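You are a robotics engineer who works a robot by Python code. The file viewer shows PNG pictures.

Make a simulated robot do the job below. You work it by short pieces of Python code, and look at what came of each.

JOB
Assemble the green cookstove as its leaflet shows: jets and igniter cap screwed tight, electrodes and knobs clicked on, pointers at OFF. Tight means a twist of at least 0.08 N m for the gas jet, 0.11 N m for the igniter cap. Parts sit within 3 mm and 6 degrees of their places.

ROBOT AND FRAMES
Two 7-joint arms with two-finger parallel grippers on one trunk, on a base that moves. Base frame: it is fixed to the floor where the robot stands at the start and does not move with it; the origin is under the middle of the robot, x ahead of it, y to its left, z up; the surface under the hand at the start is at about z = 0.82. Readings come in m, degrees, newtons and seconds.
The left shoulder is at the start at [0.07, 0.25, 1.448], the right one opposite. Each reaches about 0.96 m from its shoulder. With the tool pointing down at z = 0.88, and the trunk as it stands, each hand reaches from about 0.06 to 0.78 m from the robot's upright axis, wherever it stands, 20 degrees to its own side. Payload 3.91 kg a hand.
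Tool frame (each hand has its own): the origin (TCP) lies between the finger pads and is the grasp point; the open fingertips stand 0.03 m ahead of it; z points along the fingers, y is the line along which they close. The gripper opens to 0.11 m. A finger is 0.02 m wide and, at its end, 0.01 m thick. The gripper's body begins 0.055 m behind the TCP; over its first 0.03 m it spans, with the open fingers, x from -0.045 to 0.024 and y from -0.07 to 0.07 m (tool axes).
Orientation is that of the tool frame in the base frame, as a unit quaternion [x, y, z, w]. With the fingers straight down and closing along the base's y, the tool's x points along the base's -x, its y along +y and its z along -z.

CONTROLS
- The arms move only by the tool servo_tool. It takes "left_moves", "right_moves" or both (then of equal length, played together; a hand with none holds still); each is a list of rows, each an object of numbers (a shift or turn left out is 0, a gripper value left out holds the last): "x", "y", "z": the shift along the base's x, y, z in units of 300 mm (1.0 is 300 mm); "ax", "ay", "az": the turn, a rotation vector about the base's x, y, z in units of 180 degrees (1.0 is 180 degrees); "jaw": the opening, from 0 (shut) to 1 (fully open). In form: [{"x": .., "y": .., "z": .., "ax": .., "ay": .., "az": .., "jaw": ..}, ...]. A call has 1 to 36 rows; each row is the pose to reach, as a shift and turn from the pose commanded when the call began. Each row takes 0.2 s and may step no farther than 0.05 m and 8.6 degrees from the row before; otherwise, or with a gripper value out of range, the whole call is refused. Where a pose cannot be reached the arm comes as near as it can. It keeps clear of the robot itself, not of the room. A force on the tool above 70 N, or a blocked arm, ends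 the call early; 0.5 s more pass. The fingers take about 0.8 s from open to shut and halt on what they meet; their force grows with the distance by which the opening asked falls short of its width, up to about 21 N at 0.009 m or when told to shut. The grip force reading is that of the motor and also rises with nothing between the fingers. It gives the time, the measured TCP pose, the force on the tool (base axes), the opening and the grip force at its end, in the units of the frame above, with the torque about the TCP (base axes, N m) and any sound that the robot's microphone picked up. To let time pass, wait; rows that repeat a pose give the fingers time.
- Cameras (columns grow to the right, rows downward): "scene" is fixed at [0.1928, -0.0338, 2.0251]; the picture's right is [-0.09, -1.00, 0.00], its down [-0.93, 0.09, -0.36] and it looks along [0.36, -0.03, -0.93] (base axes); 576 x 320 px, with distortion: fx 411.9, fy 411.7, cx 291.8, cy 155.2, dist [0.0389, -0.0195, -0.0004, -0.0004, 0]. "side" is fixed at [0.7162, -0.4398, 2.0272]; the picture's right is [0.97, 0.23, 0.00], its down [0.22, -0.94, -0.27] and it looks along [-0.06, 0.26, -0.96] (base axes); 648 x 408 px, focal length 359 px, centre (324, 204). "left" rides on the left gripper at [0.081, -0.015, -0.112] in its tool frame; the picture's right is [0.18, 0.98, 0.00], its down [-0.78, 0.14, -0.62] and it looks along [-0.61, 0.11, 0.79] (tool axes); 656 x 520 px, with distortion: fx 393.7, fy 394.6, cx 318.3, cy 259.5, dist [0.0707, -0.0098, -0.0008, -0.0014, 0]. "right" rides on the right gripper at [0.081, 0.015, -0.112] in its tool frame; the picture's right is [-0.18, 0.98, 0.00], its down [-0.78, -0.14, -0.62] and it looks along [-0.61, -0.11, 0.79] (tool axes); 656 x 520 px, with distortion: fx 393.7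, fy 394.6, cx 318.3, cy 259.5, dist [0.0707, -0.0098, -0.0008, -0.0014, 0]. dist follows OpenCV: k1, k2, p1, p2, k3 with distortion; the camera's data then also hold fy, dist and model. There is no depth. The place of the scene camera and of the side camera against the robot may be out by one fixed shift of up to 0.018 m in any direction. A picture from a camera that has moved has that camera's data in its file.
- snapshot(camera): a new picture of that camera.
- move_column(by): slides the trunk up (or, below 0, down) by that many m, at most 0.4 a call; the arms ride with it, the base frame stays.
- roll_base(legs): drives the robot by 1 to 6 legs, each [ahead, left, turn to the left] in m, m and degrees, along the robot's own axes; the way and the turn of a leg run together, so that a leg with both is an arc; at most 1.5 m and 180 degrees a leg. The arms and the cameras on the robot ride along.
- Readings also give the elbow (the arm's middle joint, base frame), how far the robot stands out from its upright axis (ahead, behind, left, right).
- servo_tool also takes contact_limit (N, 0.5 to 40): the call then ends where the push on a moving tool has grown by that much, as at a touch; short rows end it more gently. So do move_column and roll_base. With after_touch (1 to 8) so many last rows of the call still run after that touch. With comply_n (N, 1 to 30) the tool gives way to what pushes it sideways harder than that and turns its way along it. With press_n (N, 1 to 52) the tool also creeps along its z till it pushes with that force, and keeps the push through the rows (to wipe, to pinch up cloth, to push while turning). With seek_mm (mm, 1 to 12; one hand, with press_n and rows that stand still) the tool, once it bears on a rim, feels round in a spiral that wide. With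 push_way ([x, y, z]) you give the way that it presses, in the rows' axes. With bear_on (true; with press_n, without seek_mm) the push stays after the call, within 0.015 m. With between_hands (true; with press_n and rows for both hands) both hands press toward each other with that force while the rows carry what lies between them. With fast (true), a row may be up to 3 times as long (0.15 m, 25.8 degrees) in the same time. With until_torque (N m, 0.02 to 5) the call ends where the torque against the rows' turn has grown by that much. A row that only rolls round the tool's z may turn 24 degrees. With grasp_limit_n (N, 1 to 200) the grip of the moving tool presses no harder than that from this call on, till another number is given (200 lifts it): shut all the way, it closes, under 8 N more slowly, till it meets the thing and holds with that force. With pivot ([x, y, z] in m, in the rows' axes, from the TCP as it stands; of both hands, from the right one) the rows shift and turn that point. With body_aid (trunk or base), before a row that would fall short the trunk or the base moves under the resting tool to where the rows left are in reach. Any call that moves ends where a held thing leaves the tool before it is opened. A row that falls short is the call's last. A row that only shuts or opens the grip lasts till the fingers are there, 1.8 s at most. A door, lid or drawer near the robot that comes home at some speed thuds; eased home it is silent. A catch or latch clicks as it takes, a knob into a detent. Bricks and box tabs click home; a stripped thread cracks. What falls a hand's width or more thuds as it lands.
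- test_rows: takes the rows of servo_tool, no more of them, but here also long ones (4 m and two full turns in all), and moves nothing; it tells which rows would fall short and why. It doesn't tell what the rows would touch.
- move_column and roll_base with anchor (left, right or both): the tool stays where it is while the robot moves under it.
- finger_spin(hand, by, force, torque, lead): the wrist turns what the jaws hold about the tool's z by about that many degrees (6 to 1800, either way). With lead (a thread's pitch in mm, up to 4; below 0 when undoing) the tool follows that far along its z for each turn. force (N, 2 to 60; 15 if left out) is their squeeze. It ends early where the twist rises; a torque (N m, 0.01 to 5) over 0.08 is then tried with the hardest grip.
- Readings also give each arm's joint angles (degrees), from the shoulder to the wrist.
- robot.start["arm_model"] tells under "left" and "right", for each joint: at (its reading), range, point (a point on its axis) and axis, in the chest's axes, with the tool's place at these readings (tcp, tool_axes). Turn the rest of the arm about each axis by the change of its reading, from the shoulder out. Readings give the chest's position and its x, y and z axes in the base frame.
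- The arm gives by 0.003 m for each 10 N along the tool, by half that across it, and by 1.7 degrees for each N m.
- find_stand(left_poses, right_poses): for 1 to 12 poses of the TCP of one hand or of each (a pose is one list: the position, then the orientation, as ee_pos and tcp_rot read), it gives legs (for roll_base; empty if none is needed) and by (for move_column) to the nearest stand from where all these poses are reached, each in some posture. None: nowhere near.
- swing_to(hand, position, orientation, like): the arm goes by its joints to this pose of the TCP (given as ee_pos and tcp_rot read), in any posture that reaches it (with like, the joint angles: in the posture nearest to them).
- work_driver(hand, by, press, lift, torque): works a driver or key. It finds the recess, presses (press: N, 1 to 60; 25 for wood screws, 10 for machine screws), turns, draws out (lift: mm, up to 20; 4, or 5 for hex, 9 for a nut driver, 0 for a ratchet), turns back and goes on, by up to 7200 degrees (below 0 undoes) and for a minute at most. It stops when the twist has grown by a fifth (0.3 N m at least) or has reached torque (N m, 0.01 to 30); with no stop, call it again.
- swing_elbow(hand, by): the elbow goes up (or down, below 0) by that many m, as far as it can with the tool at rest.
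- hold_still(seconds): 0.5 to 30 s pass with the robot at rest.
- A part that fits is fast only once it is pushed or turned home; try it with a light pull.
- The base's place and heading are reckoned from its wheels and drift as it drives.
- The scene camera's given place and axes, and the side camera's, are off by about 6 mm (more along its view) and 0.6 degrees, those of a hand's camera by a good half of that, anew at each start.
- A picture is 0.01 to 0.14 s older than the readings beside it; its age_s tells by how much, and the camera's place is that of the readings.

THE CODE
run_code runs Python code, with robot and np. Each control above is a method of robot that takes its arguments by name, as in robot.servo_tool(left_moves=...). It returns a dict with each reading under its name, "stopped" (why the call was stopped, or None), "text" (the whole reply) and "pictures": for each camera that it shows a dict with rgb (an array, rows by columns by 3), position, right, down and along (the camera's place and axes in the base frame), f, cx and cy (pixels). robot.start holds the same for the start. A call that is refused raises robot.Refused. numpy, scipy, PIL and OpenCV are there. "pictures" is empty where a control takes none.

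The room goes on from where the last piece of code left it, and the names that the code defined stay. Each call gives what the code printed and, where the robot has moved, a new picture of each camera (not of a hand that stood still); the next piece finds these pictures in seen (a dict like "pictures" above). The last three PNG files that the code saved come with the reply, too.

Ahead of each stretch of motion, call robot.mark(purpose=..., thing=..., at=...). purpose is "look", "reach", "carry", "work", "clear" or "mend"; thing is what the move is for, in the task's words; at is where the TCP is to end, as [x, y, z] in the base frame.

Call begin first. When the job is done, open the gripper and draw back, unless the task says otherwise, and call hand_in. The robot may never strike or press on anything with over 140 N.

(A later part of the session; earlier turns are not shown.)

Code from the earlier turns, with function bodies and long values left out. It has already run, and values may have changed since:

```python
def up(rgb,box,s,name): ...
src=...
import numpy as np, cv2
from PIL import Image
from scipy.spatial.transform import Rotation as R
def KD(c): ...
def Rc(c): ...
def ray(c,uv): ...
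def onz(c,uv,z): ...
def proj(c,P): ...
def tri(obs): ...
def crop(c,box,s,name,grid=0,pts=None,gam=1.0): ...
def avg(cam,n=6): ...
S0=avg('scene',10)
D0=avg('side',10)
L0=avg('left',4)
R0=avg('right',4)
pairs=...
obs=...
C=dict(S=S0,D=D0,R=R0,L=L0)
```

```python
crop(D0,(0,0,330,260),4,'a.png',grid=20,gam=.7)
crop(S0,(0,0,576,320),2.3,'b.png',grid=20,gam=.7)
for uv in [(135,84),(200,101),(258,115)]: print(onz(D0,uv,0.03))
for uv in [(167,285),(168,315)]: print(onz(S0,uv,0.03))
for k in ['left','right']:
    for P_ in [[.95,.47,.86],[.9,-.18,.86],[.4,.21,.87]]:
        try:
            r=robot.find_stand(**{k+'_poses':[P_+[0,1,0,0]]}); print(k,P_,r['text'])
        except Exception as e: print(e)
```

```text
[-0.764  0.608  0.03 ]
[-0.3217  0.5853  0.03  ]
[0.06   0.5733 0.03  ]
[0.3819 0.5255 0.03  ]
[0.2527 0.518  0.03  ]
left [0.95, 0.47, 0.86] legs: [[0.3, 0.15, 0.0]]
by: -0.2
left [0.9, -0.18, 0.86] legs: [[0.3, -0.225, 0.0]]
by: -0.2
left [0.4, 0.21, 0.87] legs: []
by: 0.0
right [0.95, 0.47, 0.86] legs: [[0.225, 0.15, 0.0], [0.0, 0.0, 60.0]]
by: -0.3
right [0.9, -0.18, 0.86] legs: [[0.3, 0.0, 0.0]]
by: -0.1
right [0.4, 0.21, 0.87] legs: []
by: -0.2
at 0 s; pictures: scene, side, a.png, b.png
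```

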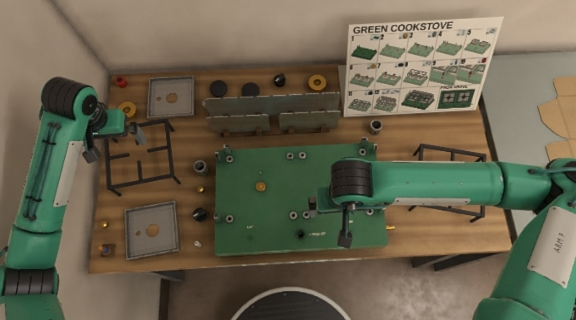

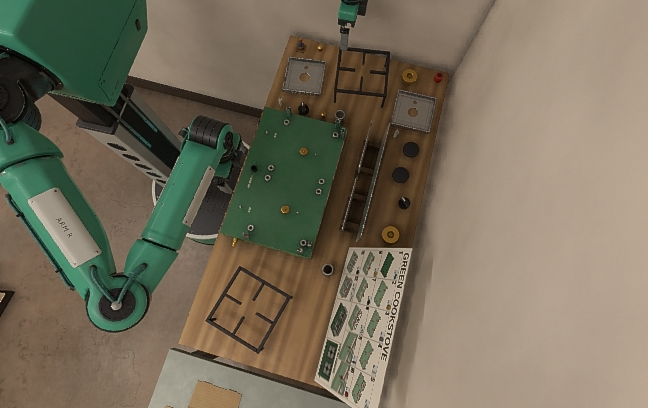

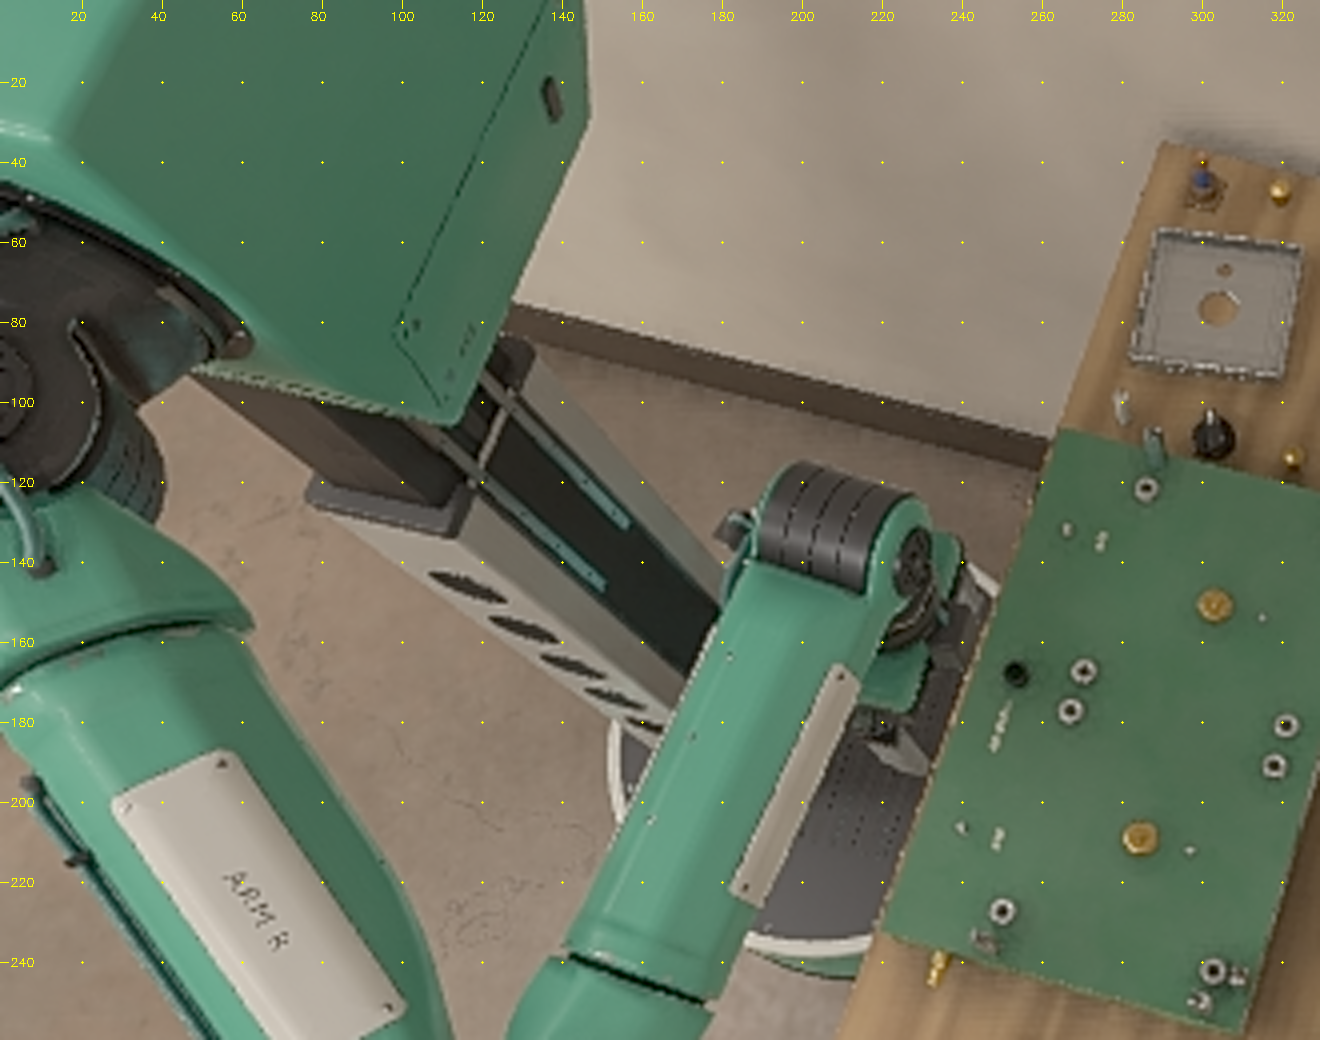

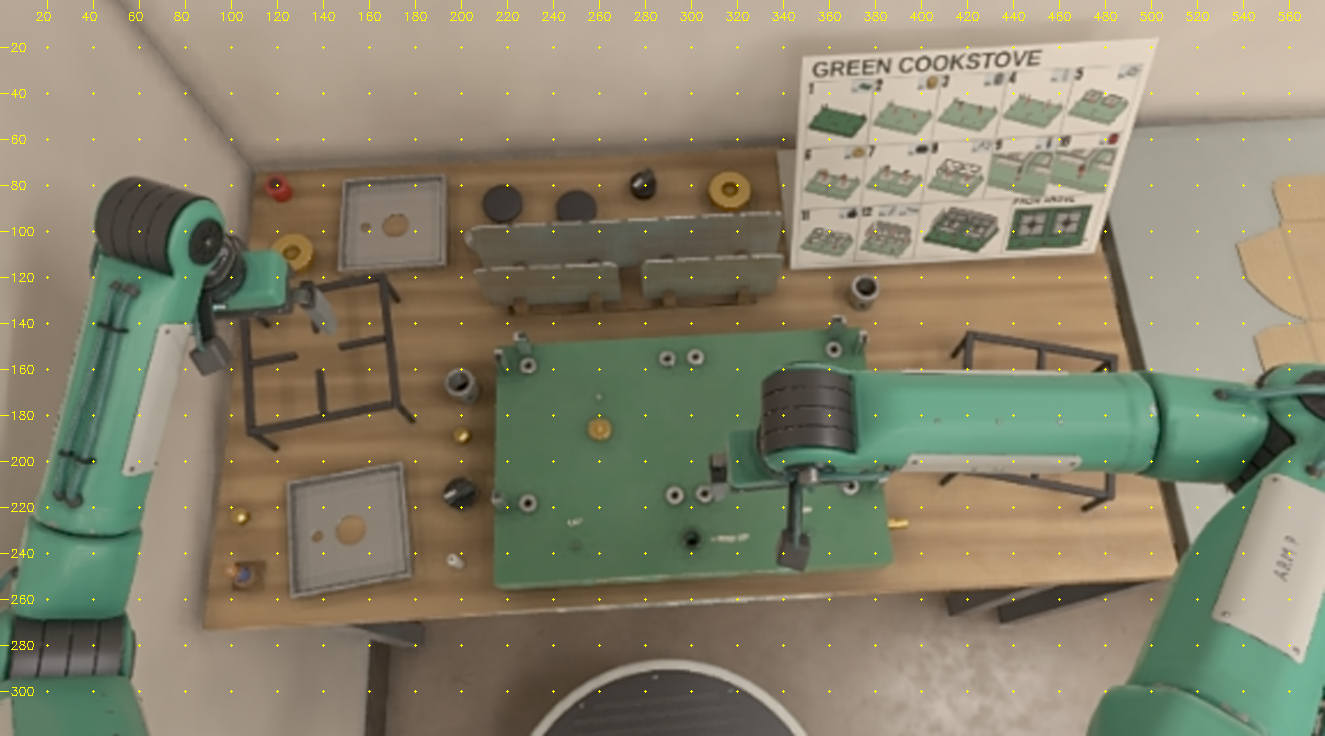

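```python
src2='''
from scipy.optimize import least_squares
AM=robot.start['arm_model']
def fk(h,q):
    m=AM[h]; Rm=np.eye(3); t=np.zeros(3); pts=[]
    for i in range(7):
        a=np.array(m['axis'][i]);a=a/np.linalg.norm(a);p=np.array(m['point'][i])
        pts.append(Rm@p+t)
        Ri=R.from_rotvec(a*np.radians(q[i]-m['at'][i])).as_matrix()
        t=Rm@(p-Ri@p)+t; Rm=Rm@Ri
    T=np.array(m['tool_axes']).T
    return Rm@np.array(m['tcp'])+t, Rm@T, np.array(pts)
def Rz(d): return R.from_euler('z',d,degrees=True)
DOWN=R.from_quat([0,1,0,0])
def ori(yaw=0,tilt=0,roll=0):
    # yaw about base z; tilt>0 fingers point away from the camera side (forward at yaw 0)
    return Rz(yaw)*R.from_euler('y',-tilt,degrees=True)*R.from_euler('x',roll,degrees=True)*DOWN
def ik(h,p,Rt,base=(0,0,0),dz=0,q0=None,w=1e-4,elb=None):
    m=AM[h]; lo,hi=np.array(m['range']).T
    Rb=Rz(base[2]); c=np.array([base[0],base[1],0])+Rb.apply([0.008,0.0036,1.4476+dz])
    pl=Rb.inv().apply(np.array(p)-c); Rl=(Rb.inv()*Rt).as_matrix()
    q0=np.clip(np.array(m['at'] if q0 is None else q0,float),lo+1.1,hi-1.1)
    def f(q):
        a,b,pts=fk(h,q)
        r=[*(a-pl)*10,*R.from_matrix(b@Rl.T).as_rotvec(),*(w*(q-q0))]
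        if elb is not None: r.append(0.05*(pts[3][1]-elb))
        return r
    s=least_squares(f,q0,bounds=(lo+1,hi-1))
    a,b,pts=fk(h,s.x)
    return s.x,np.linalg.norm(a-pl),np.degrees(np.linalg.norm(R.from_matrix(b@Rl.T).as_rotvec())),Rb.apply(pts[3])+c
'''
open('lib.py','a').write(src2); exec(src2)
T={'left':dict(jetA=(.56,.21,.84),jetB=(.48,.48,.84),elA=(.40,.21,.86),elB=(.83,.19,.86),trayB=(.81,.30,.84),headA=(.84,.43,.84),bcap=(.89,.14,.84),batt=(.41,.47,.87),cap=(.95,.46,.85),bR=(.53,-.185,.9),bRhi=(.53,-.185,1.0),ign=(.39,-.075,.9),knobL=(.39,.055,.9)),
'right':dict(headB=(.9,-.18,.84),knobB=(.91,-.07,.85),bcap=(.88,.03,.84),bR=(.53,-.185,.9),knobR=(.385,-.22,.9),grate=(.53,-.5,.9))}
for base,dz in [((0.0,-0.08,0),-.1),((0.15,-0.05,0),-.2),((.22,-0.05,0),-.2),((.22,-0.05,0),-.1)]:
    print(base,dz)
    for h in T:
        for k,p in T[h].items():
            q,e,a,el=ik(h,p,ori(0),base,dz)
            print('  ',h,k,np.round(q),round(e,3),round(a,1),np.round(el,2))
r=robot.test_rows(left_moves=[dict(x=-.04/.3,y=-.13/.3,z=-.28/.3)]);print(r)
```

```text
(0.0, -0.08, 0) -0.1
   left jetA [ 21.  29. -30.  88.  35. -93.  25.] 0.0 0.0 [0.22 0.36 1.02]
   left jetB [  4.  49.  -9.  84.  49. -84.   1.] 0.0 0.0 [0.11 0.47 1.08]
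   left elA [ -0.  38. -26. 116.  34. -96.  35.] 0.0 0.0 [0.09 0.41 1.03]
   left elB [ 65.   3. -42.   6.  42. -59.   1.] 0.012 10.6 [0.44 0.18 1.19]
   left trayB [ 63.  11. -35.   6.  38. -58.  -7.] 0.012 10.4 [0.43 0.24 1.18]
   left headA [ 62.  19. -44.   6.  50. -43. -15.] 0.033 24.1 [0.42 0.29 1.18]
   left bcap [ 64.   0. -62.   6.  58. -41.   6.] 0.037 25.9 [0.44 0.16 1.18]
   left batt [-11.  47.   7.  98.  47. -89.   2.] 0.0 0.0 [0.04 0.47 1.08]
   left cap [ 62.  19. -50.   6.  53. -25. -12.] 0.1 42.7 [0.42 0.29 1.18]
   left bR [  33.   -9.  -50.   75.   21. -103.   52.] 0.0 0.0 [0.3  0.1  1.03]
   left bRhi [  40.   -8.  -50.   83.   28. -114.   58.] 0.0 0.0 [0.34 0.1  1.06]
   left ign [  15.    8.  -51.  109.   19. -112.   57.] 0.0 0.0 [0.19 0.21 0.97]
   left knobL [  10.   23.  -41.  119.   25. -110.   49.] 0.0 0.0 [0.15 0.32 0.98]
   right headB [  65.   -6.  -93.    6.  -96.   35. -165.] 0.049 30.3 [ 0.43 -0.26  1.18]
   right knobB [  65.  -13.  -99.    6.  -94.   30. -157.] 0.067 36.0 [ 0.42 -0.22  1.18]
   right bcap [  63.  -19.  -92.    6. -104.   28. -150.] 0.075 37.6 [ 0.4  -0.18  1.18]
   right bR [  60.   31.  -89.   96. -118.   79. -112.] 0.0 0.0 [ 0.38 -0.51  1.17]
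   right knobR [  53.   42.  -94.  120. -128.   81.  -97.] 0.0 0.0 [ 0.32 -0.58  1.16]
   right grate [  57.   63.  -86.   94. -107.   67. -146.] 0.0 0.0 [ 0.24 -0.67  1.24]
(0.15, -0.05, 0) -0.2
   left jetA [   7.   36.  -25.  123.   38. -109.   40.] 0.0 0.0 [0.28 0.43 0.92]
   left jetB [ 15.  95. -58. 117.  73. -50.  30.] 0.0 0.0 [0.23 0.6  1.27]
   left elA [ -16.   37.  -17.  143.   33. -114.   43.] 0.006 5.0 [0.15 0.44 0.93]
   left elB [  43.   20.  -33.   74.   36. -103.   24.] 0.0 0.0 [0.49 0.33 0.98]
   left trayB [  38.   29.  -28.   75.   40. -100.   16.] 0.0 0.0 [0.45 0.39 0.98]
   left headA [ 44.  34. -26.  58.  42. -94.   1.] 0.0 0.0 [0.47 0.42 1.02]
   left bcap [ 51.  10. -36.  54.  33. -95.  21.] 0.0 0.0 [0.54 0.26 1.01]
   left batt [ 23. 106. -73. 128.  69. -43.  34.] 0.0 0.0 [0.19 0.59 1.33]
   left cap [ 71.  20. -36.   6.  42. -70. -17.] 0.007 6.7 [0.59 0.33 1.14]
   left bR [  41.   -4.  -71.  101.   41. -114.   85.] 0.0 0.0 [0.49 0.16 0.95]
   left bRhi [  59.   -4.  -73.  106.   63. -114.   99.] 0.0 0.0 [0.57 0.16 1.05]
   left ign [  41.   10.  -86.  130.   47. -114.  109.] 0.0 0.0 [0.49 0.25 0.95]
   left knobL [  34.   31.  -78.  143.   46. -114.   98.] 0.003 2.6 [0.42 0.39 0.96]
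   right headB [  69.   13.  -82.   48. -108.   79. -145.] 0.0 0.0 [ 0.59 -0.37  1.11]
   right knobB [  71.   -3.  -81.   31. -108.   78. -146.] 0.0 0.0 [ 0.6  -0.26  1.12]
   right bcap [  70.  -16.  -82.   20. -109.   77. -143.] 0.0 0.0 [ 0.58 -0.17  1.12]
   right bR [  61.   43.  -88.  130. -118.   90.  -93.] 0.0 0.0 [ 0.49 -0.55  1.1 ]
   right knobR [  51.   46.  -90.  143. -118.   98.  -83.] 0.012 11.8 [ 0.45 -0.57  1.06]
   right grate [  61.   88.  -88.  123. -106.   68. -142.] 0.0 0.0 [ 0.25 -0.7   1.23]
(0.22, -0.05, 0) -0.2
   left jetA [  -3.   39.  -24.  133.   35. -108.   44.] 0.0 0.0 [0.29 0.45 0.93]
   left jetB [ 18. 103. -71. 124.  67. -40.  35.] 0.0 0.0 [0.28 0.6  1.32]
   left elA [ -20.   42.  -21.  143.   43. -114.   50.] 0.019 17.5 [0.21 0.47 0.96]
   left elB [  34.   24.  -31.   90.   37. -108.   30.] 0.0 0.0 [0.51 0.36 0.95]
   left trayB [  28.   34.  -25.   91.   42. -103.   22.] 0.0 0.0 [0.47 0.42 0.96]
   left headA [ 32.  40. -21.  76.  45. -97.   6.] 0.0 0.0 [0.47 0.46 1.  ]
   left bcap [  41.   16.  -35.   74.   34. -102.   28.] 0.0 0.0 [0.56 0.3  0.97]
   left batt [ 24. 112. -85. 133.  59. -35.  38.] 0.0 0.0 [0.24 0.58 1.37]
   left cap [ 54.  31. -28.  41.  40. -90.  -7.] 0.0 0.0 [0.58 0.4  1.06]
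   left bR [  41.   -4.  -79.  109.   44. -114.   97.] 0.0 0.0 [0.56 0.16 0.95]
   left bRhi [  59.   -6.  -79.  113.   65. -114.  111.] 0.0 0.0 [0.63 0.14 1.05]
   left ign [  42.    6.  -97.  135.   47. -114.  122.] 0.0 0.0 [0.56 0.22 0.95]
   left knobL [  44.   23.  -97.  143.   55. -114.  119.] 0.012 12.2 [0.55 0.34 0.98]
   right headB [  66.   23.  -84.   70. -109.   80. -133.] 0.0 0.0 [ 0.64 -0.43  1.1 ]
   right knobB [  68.    9.  -84.   59. -110.   81. -130.] 0.0 0.0 [ 0.66 -0.34  1.1 ]
   right bcap [  67.   -2.  -85.   53. -112.   81. -124.] 0.0 0.0 [ 0.66 -0.26  1.09]
   right bR [  57.   43.  -91.  139. -123.   93.  -84.] 0.0 0.0 [ 0.55 -0.55  1.08]
   right knobR [  42.   37.  -91.  143. -116.  111.  -72.] 0.023 23.3 [ 0.52 -0.52  1.  ]
   right grate [  58.   97.  -92.  132. -111.   63. -140.] 0.0 0.0 [ 0.27 -0.7   1.26]
(0.22, -0.05, 0) -0.1
   left jetA [ -7.  38. -29. 121.  28. -93.  40.] 0.0 0.0 [0.27 0.44 1.03]
   left jetB [ -1.  90. -59. 113.  57. -37.  39.] 0.0 0.0 [0.3  0.6  1.33]
   left elA [-31.  48. -30. 138.  17. -85.  51.] 0.0 0.0 [0.17 0.49 1.1 ]
   left elB [ 30.  22. -34.  80.  33. -95.  26.] 0.0 0.0 [0.49 0.34 1.03]
   left trayB [ 25.  31. -28.  80.  38. -91.  18.] 0.0 0.0 [0.45 0.4  1.04]
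   left headA [ 30.  36. -24.  65.  42. -86.   3.] 0.0 0.0 [0.47 0.43 1.07]
   left bcap [ 38.  13. -37.  62.  31. -89.  24.] 0.0 0.0 [0.55 0.28 1.05]
   left batt [  6.  98. -76. 122.  43. -31.  53.] 0.0 0.0 [0.29 0.6  1.39]
   left cap [ 59.  23. -30.  13.  39. -71. -17.] 0.0 0.0 [0.62 0.35 1.17]
   left bR [  13.   -7.  -64.  101.   10. -113.   68.] 0.0 0.0 [0.39 0.14 0.97]
   left bRhi [  41.   -4.  -79.  109.   44. -114.   97.] 0.0 0.0 [0.56 0.16 1.05]
   left ign [   8.   12.  -80.  125.   11. -114.   84.] 0.0 0.0 [0.35 0.27 0.96]
   left knobL [ -12.   27.  -58.  138.    4. -109.   63.] 0.0 0.0 [0.23 0.37 0.99]
   right headB [  60.   18.  -86.   57. -112.   71. -138.] 0.0 0.0 [ 0.63 -0.4   1.16]
   right knobB [  62.    3.  -86.   45. -112.   72. -136.] 0.0 0.0 [ 0.65 -0.3   1.16]
   right bcap [  60.   -8.  -87.   37. -114.   71. -132.] 0.0 0.0 [ 0.64 -0.22  1.16]
   right bR [  49.   42.  -97.  129. -136.   84.  -89.] 0.0 0.0 [ 0.52 -0.55  1.14]
   right knobR [  36.   48. -107.  143. -158.   89.  -78.] 0.0 0.0 [ 0.45 -0.58  1.12]
   right grate [  51.   88.  -98.  123. -122.   53. -134.] 0.0 0.0 [ 0.32 -0.7   1.32]
{'stopped': None, 'text': 'every row is in reach', 'every row is in reach': '', 'pictures': {}}
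at 0 s; pictures: scene, side
```

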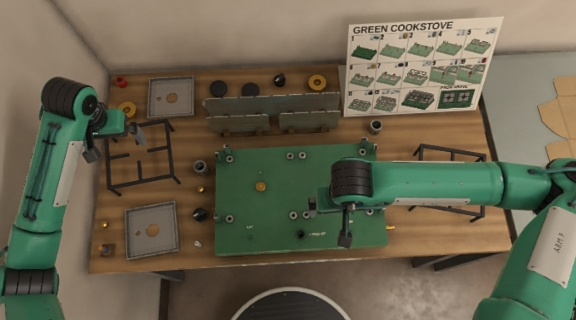

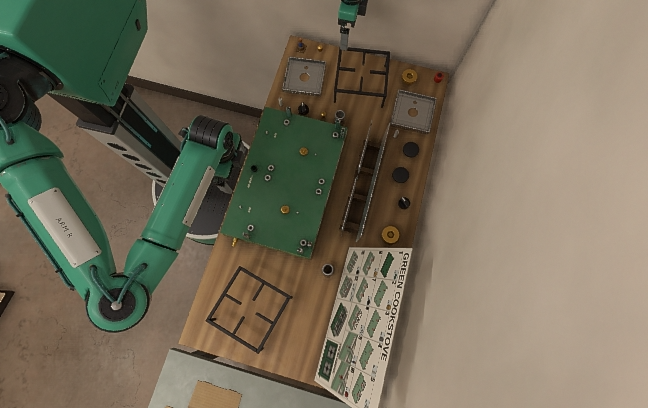

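```python
for k,(a,b) in {'backL':((204.5,98.5),(389,123)),'backR':((339,92),(360.5,238)),'sideL':((205.5,117.5),(371,120)),'sideR':((340,110.5),(342,232)),'grateA':((108,187.5),(340,46)),'grateA2':((171.8,175),(335.3,90)),'grateA3':((166,120.3),(385,95))}.items():
    print(k,*tri([(S0,a),(D0,b)]))
for z in (0.0,0.3,0.7): print(z,onz(S0,(412,262),z),onz(S0,(182,275),z))
print(onz(D0,(113,133),1.0),onz(D0,(132,88),1.0),onz(D0,(110,104),1.33),onz(D0,(146,28),1.55))
```

```text
backL [0.7934 0.1604 0.9819] [array([0.6, 0.4]), array([ 0.4, -0.4])]
backR [ 0.7797 -0.2274  0.9803] [array([0.9, 0.6]), array([ 0.8, -0.7])]
sideL [0.7346 0.1595 0.9782] [array([0.5, 0.4]), array([ 0.4, -0.4])]
sideR [ 0.7222 -0.2223  0.9771] [array([0.7, 0.4]), array([ 0.6, -0.5])]
grateA [0.5679 0.4366 0.9439] [array([-1.3, -0.9]), array([-0.8,  0.9])]
grateA2 [0.5904 0.267  0.9334] [array([-0.7, -0.5]), array([-0.5,  0.5])]
grateA3 [0.7617 0.2859 0.9342] [array([-0.7, -0.5]), array([-0.5,  0.5])]
0.0 [ 0.3823 -0.6272  0.    ] [0.4231 0.4649 0.    ]
0.3 [ 0.3543 -0.5393  0.3   ] [0.389 0.391 0.3  ]
0.7 [ 0.3168 -0.4221  0.7   ] [0.3435 0.2925 0.7   ]
[-0.0479 -0.0829  1.    ] [-0.0491  0.0828  1.    ] [ 0.1646 -0.1336  1.33  ] [ 0.3422 -0.0887  1.55  ]
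at 0 s; pictures: none, as the robot has not moved
```

```python
src3='''
from scipy.spatial.transform import Slerp
ST={'r':robot.start,'epoch':0}
VIEWS={}
def st(): return ST['r']
def pos(h): return np.array(st()[h+'_ee_pos'],float)
def rot(h): return R.from_quat(st()[h+'_tcp_rot'])
def ypr(h):
    M=(rot(h)*DOWN.inv()); return np.round(M.as_euler('ZYX',degrees=True),1)
def rep(r,hs=('left','right'),full=False):
    if 'left_ee_pos' in r: ST['r']=r
    if full: print(r['text']); return r
    known=('text','pictures','stopped','time','chest','stands out','robot x','trunk travel','left_','right_')
    ex={k:v for k,v in r.items() if not k.startswith(known)}
    print('t',r.get('time'),'stopped:',r['stopped'],ex if ex else '')
    for h in hs:
        print(' ',h,'p',r[h+'_ee_pos'],'ypr',ypr(h),'F',r[h+'_force'],'T',r[h+'_ft_torque'],'w',r[h+'_grip_width'],'gf',r[h+'_grip_force'],'elb',np.round(r[h+'_elbow'],3),'q',np.round(r[h+'_joint angles']).astype(int))
        ex={k:v for k,v in r.items() if k.startswith(h+'_') and k[len(h)+1:] not in ('ee_pos','tcp_rot','force','ft_torque','grip_width','grip_force','elbow','joint angles')}
        if ex: print('   ',ex)
    return r
def plan(h,wps,v=0.04,av=7.5,rad=0.04):
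    # wps: list of (pos, rot or None, jaw width in m or None)
    p0=pos(h);R0_=rot(h)
    Ps=[p0];Rs=[R0_];Js=[None]
    for w in wps:
        Ps.append(np.array(w[0],float) if w[0] is not None else Ps[-1]); Rs.append(w[1] if len(w)>1 and w[1] is not None else Rs[-1]); Js.append(w[2] if len(w)>2 else None)
    n=len(Ps)-1
    us=np.linspace(0,n,200*n+1)
    def lin(u):
        i=min(int(u),n-1);return Ps[i]+(Ps[i+1]-Ps[i])*(u-i)
    PP=np.array([lin(u) for u in us])
    for i in range(1,n):
        la=np.linalg.norm(Ps[i]-Ps[i-1]);lb=np.linalg.norm(Ps[i+1]-Ps[i])
        if min(la,lb)<1e-4: continue
        r=min(rad,.48*la,.48*lb);ua=i-r/la;ub=i+r/lb
        A=lin(ua);B=lin(ub)
        for k,u in enumerate(us):
            if ua<u<ub:
                t=.5*(u-ua)/(i-ua) if u<i else .5+.5*(u-i)/(ub-i)
                PP[k]=(1-t)**2*A+2*t*(1-t)*Ps[i]+t*t*B
    RR=Slerp(np.arange(n+1),R.concatenate(Rs))(us)
    d=np.maximum(np.linalg.norm(np.diff(PP,axis=0),axis=1)/v,np.degrees((RR[1:]*RR[:-1].inv()).magnitude())/av)+1e-9
    s=np.r_[0,np.cumsum(d)]
    return dict(p0=p0,R0=R0_,PP=PP,RR=RR,s=s,us=us,Js=Js)
def nrows(pl):
    L=pl['s'][-1]
    N=max(1,int(np.ceil(L)))
    while ease(N).max()*L>1.0: N+=1
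    return N
def ease(N):
    w=np.ones(N)
    if N>=3: w[0]=.5;w[-1]=.35
    if N>=6: w[1]=.85;w[-2]=.7
    return w/w.sum()
def rows_of(pl,N):
    ss=np.cumsum(ease(N))*pl['s'][-1]; rows=[]
    for x in ss:
        k=min(np.searchsorted(pl['s'],x-1e-9),len(pl['s'])-1)
        dp=(pl['PP'][k]-pl['p0'])/.3; a=(pl['RR'][k]*pl['R0'].inv()).as_rotvec()/np.pi
        row=dict(x=dp[0],y=dp[1],z=dp[2],ax=a[0],ay=a[1],az=a[2])
        i=max(1,int(np.ceil(pl['us'][k]-1e-9)))
        js=[j for j in pl['Js'][:i+1] if j is not None]
        if js: row['jaw']=min(1,js[-1]/.11)
        rows.append({a:float(b) for a,b in row.items()})
    return rows
def go(left=None,right=None,v=0.04,av=7.5,rad=.04,hold=0,test=False,quiet=False,**kw):
    pls={h:plan(h,w,v,av,rad) for h,w in (('left',left),('right',right)) if w is not None}
    N=max(nrows(p) for p in pls.values())
    a={h+'_moves':rows_of(p,N) for h,p in pls.items()}
    for k in a: a[k]+= [a[k][-1]]*hold
    if test: 
        t=robot.test_rows(**a)['text']; print(N,t); return t
    r=robot.servo_tool(**a,**kw)
    if quiet: ST['r']=r; return r
    return rep(r,list(pls))
def rel(h,rows,**kw):
    # rows: list of (dx,dy,dz in m[, yaw deg[, jaw m]])
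    out=[]
    for w in rows:
        o=dict(x=w[0]/.3,y=w[1]/.3,z=w[2]/.3)
        if len(w)>3: o['az']=w[3]/180
        if len(w)>4 and w[4] is not None: o['jaw']=w[4]/.11
        out.append({a:float(b) for a,b in o.items()})
    return rep(robot.servo_tool(**{h+'_moves':out},**kw),[h])
def grip(h,w,**kw): return rep(robot.servo_tool(**{h+'_moves':[dict(jaw=w/.11)]},**kw),[h])
def view(name,cam,n=3):
    c=avg(cam,n); c['cam']=cam; c['epoch']=ST['epoch']
    if cam in('left','right'): c['tp']=pos(cam);c['tr']=rot(cam)
    VIEWS[name]=c; return c
def mark(p,t,at): robot.mark(purpose=p,thing=t,at=[float(x) for x in at])
def roll(legs,**kw):
    r=robot.roll_base(legs=legs,**kw); ST['epoch']+=1; rep(r); print(r['robot x, y, heading'],r['stands out'],r['chest position']); return r
'''
open('lib.py','a').write(src3); exec(src3)
for n,c,cam in (('S0',S0,'scene'),('D0',D0,'side'),('L0',L0,'left'),('R0',R0,'right')):
    c['cam']=cam;c['epoch']=0;VIEWS[n]=c
    if cam in('left','right'): c['tp']=pos(cam);c['tr']=rot(cam)
mark('reach','gas jet',[0.77,0.175,1.136])
r=roll([[0.17,-0.17,0]])
print(r['text'])
```

```text
t 2.4 stopped: None 
  left p [0.7672, 0.1807, 1.1376] ypr [0.3 0.1 0. ] F [0.0, -0.1, 1.1] T [-0.03, 0.0, -0.03] w 0.11 gf 0.0 elb [0.443 0.305 1.187] q [  35   35  -23   96   46 -115   24]
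  right p [0.5629, -0.3196, 1.1205] ypr [0.3 0.2 0. ] F [-0.1, 0.1, 1.0] T [0.0, 0.0, 0.02] w 0.1102 gf 0.0 elb [ 0.504 -0.686  1.317] q [  63   45  -86  130 -114   90  -96]
[0.1731, -0.1713, 0.5] [0.655, 0.29, 0.555, 0.59] [0.1743, -0.168, 1.448]
time: 2.4
left_ee_pos: [0.7672, 0.1807, 1.1376]
left_tcp_rot: [-0.003, 1.0, 0.0, -0.001]
left_force: [0.0, -0.1, 1.1]
left_ft_torque: [-0.03, 0.0, -0.03]
left_grip_width: 0.11
left_grip_force: 0.0
left_joint angles: [35.4, 34.7, -22.6, 95.5, 45.7, -114.7, 24.0]
left_elbow: [0.4429, 0.3047, 1.1868]
right_ee_pos: [0.5629, -0.3196, 1.1205]
right_tcp_rot: [-0.003, 1.0, 0.0, -0.002]
right_force: [-0.1, 0.1, 1.0]
right_ft_torque: [0.0, 0.0, 0.02]
right_grip_width: 0.1102
right_grip_force: 0.0
right_joint angles: [63.4, 45.2, -86.0, 130.2, -114.0, 90.5, -95.8]
right_elbow: [0.504, -0.6858, 1.3169]
trunk travel left (down, up): [-0.883, 0.057]
robot x, y, heading: [0.1731, -0.1713, 0.5]
stands out: [0.655, 0.29, 0.555, 0.59]
chest position: [0.1743, -0.168, 1.448]
chest axes: [[1.0, 0.005, -0.0036], [-0.005, 1.0, -0.0002], [0.0036, 0.0002, 1.0]]
at 2 s; pictures: scene, right, left, side
```

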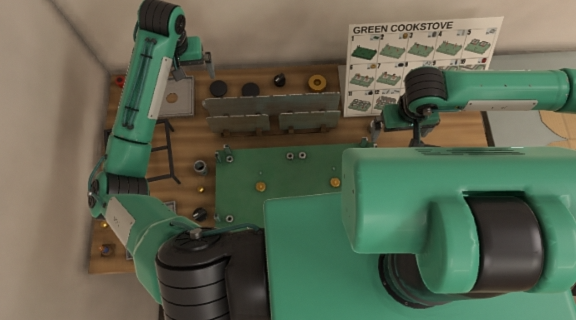

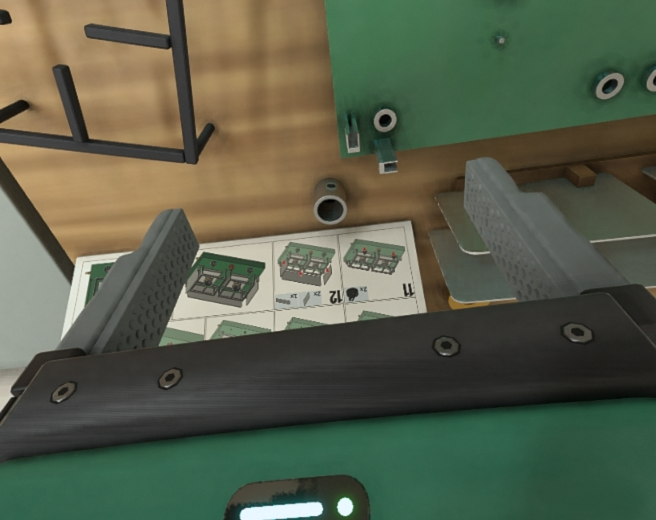

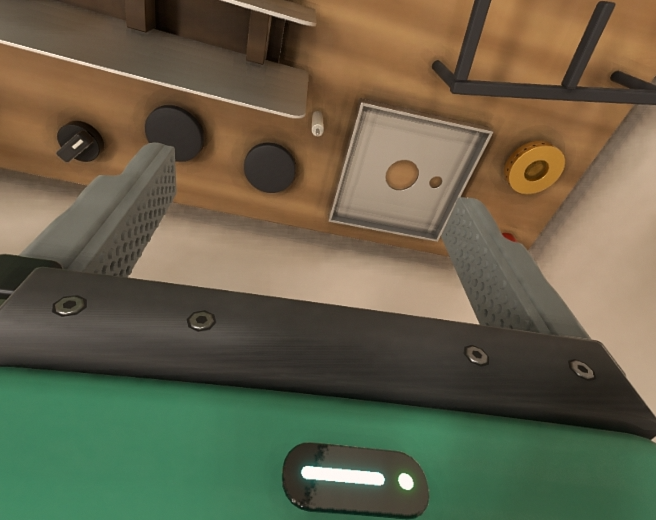

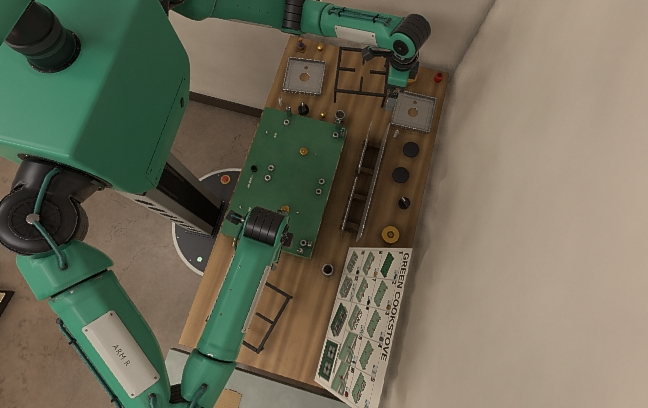

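```python
view('L1','left');view('R1','right')
tgt=[0.64,-0.42,1.11]
go(right=[(tgt,ori(8,33))],test=True)
mark('look','leaflet',tgt)
go(right=[(tgt,ori(8,33))])
c=view('R2','right',5)
im=crop(c,(0,0,656,330),2.4,None)
Image.fromarray(im[::-1,::-1]).save('a.png')
```

```text
7 every row is in reach
t 4.7 stopped: None {"right joints allow a turn about the tool's z of": [340.0, -90.0]}
  right p [0.6392, -0.42, 1.1112] ypr [  7.9 -33.1   0.1] F [0.5, 0.0, -0.3] T [0.0, -0.01, 0.0] w 0.1102 gf 0.0 elb [ 0.398 -0.77   1.348] q [  58   65  -89  133 -152   67 -107]
at 5 s; pictures: scene, right, side, a.png
```

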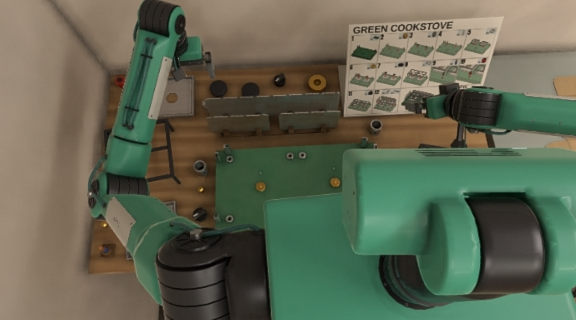

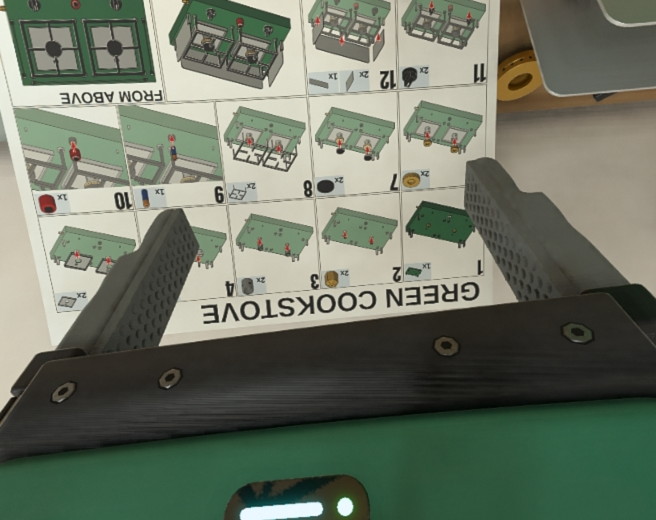

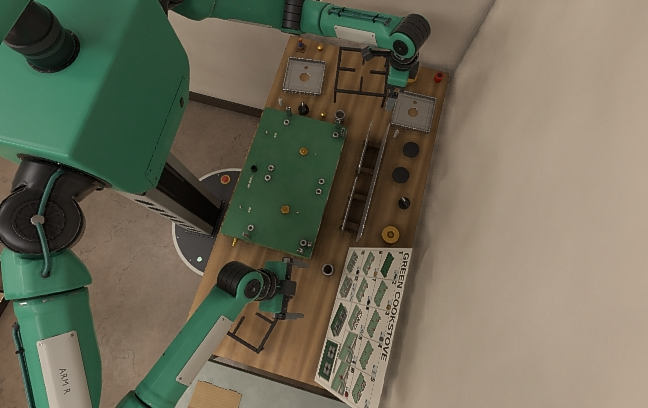

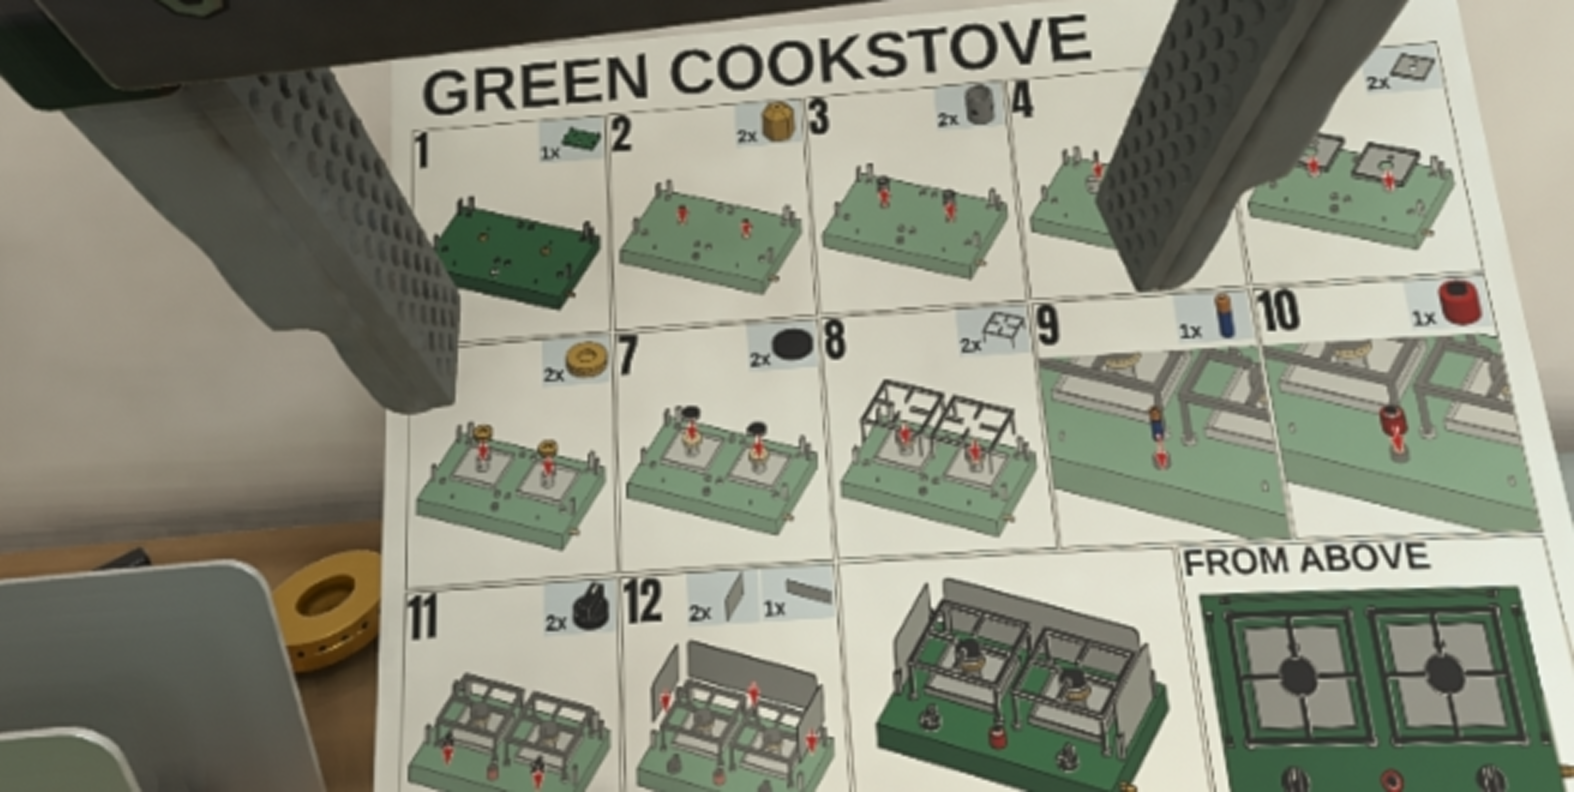

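```python
c=view('R2','right',12)
for nm,box,s in (('a.png',(0,0,310,115),5),('b.png',(210,170,490,310),5.5),('c.png',(10,90,320,220),5)):
    im=crop(c,box,s,None); Image.fromarray(im[::-1,::-1]).save(nm)
```

```text
at 5 s; pictures: a.png, b.png, c.png
```

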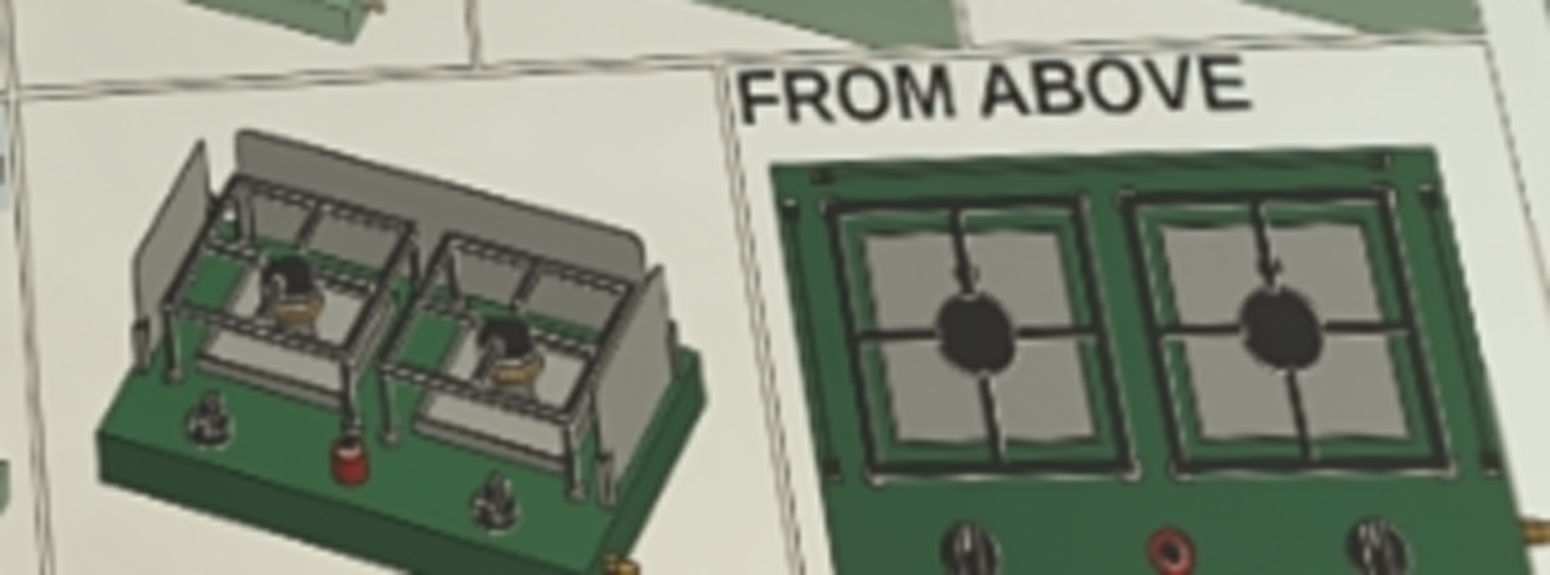

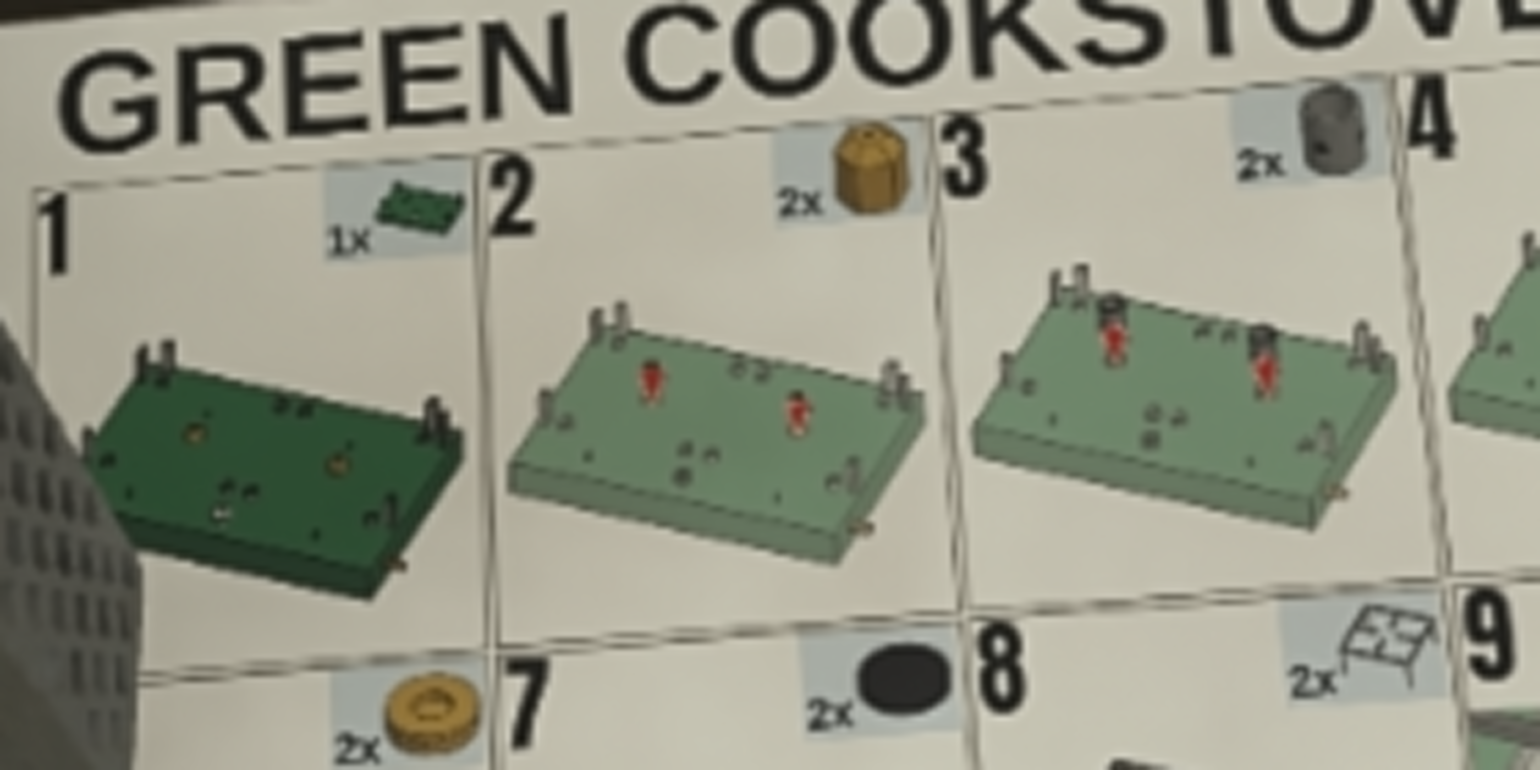

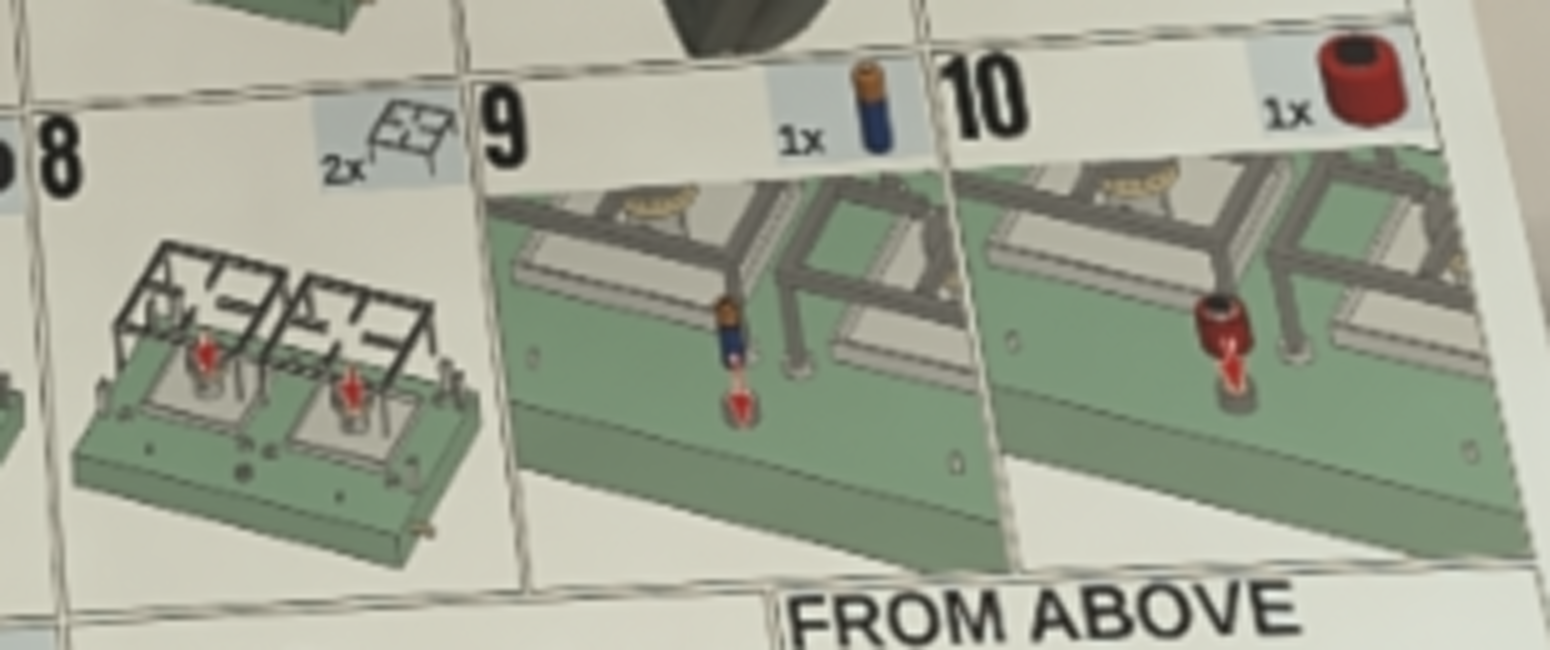

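```python
tgt=[0.53,0.16,1.04]
go(left=[(tgt,ori(0),0.06)],test=True)
mark('reach','gas jet',[0.56,0.21,0.86])
go(left=[(tgt,ori(0),0.06)])
c=view('L2','left',5)
crop(c,(0,0,656,330),2.4,'a.png',grid=50,gam=.8)
```

```text
9 every row is in reach
t 7.6 stopped: None {"left joints allow a turn about the tool's z of": [230.0, -150.0]}
  left p [0.5291, 0.16, 1.0416] ypr [-0.1  0.1  0.2] F [-1.3, 0.0, -0.3] T [0.02, -0.01, -0.03] w 0.0602 gf 0.0 elb [0.268 0.425 1.243] q [  4  60 -32 129  51 -90  48]
at 8 s; pictures: scene, left, side, a.png
```

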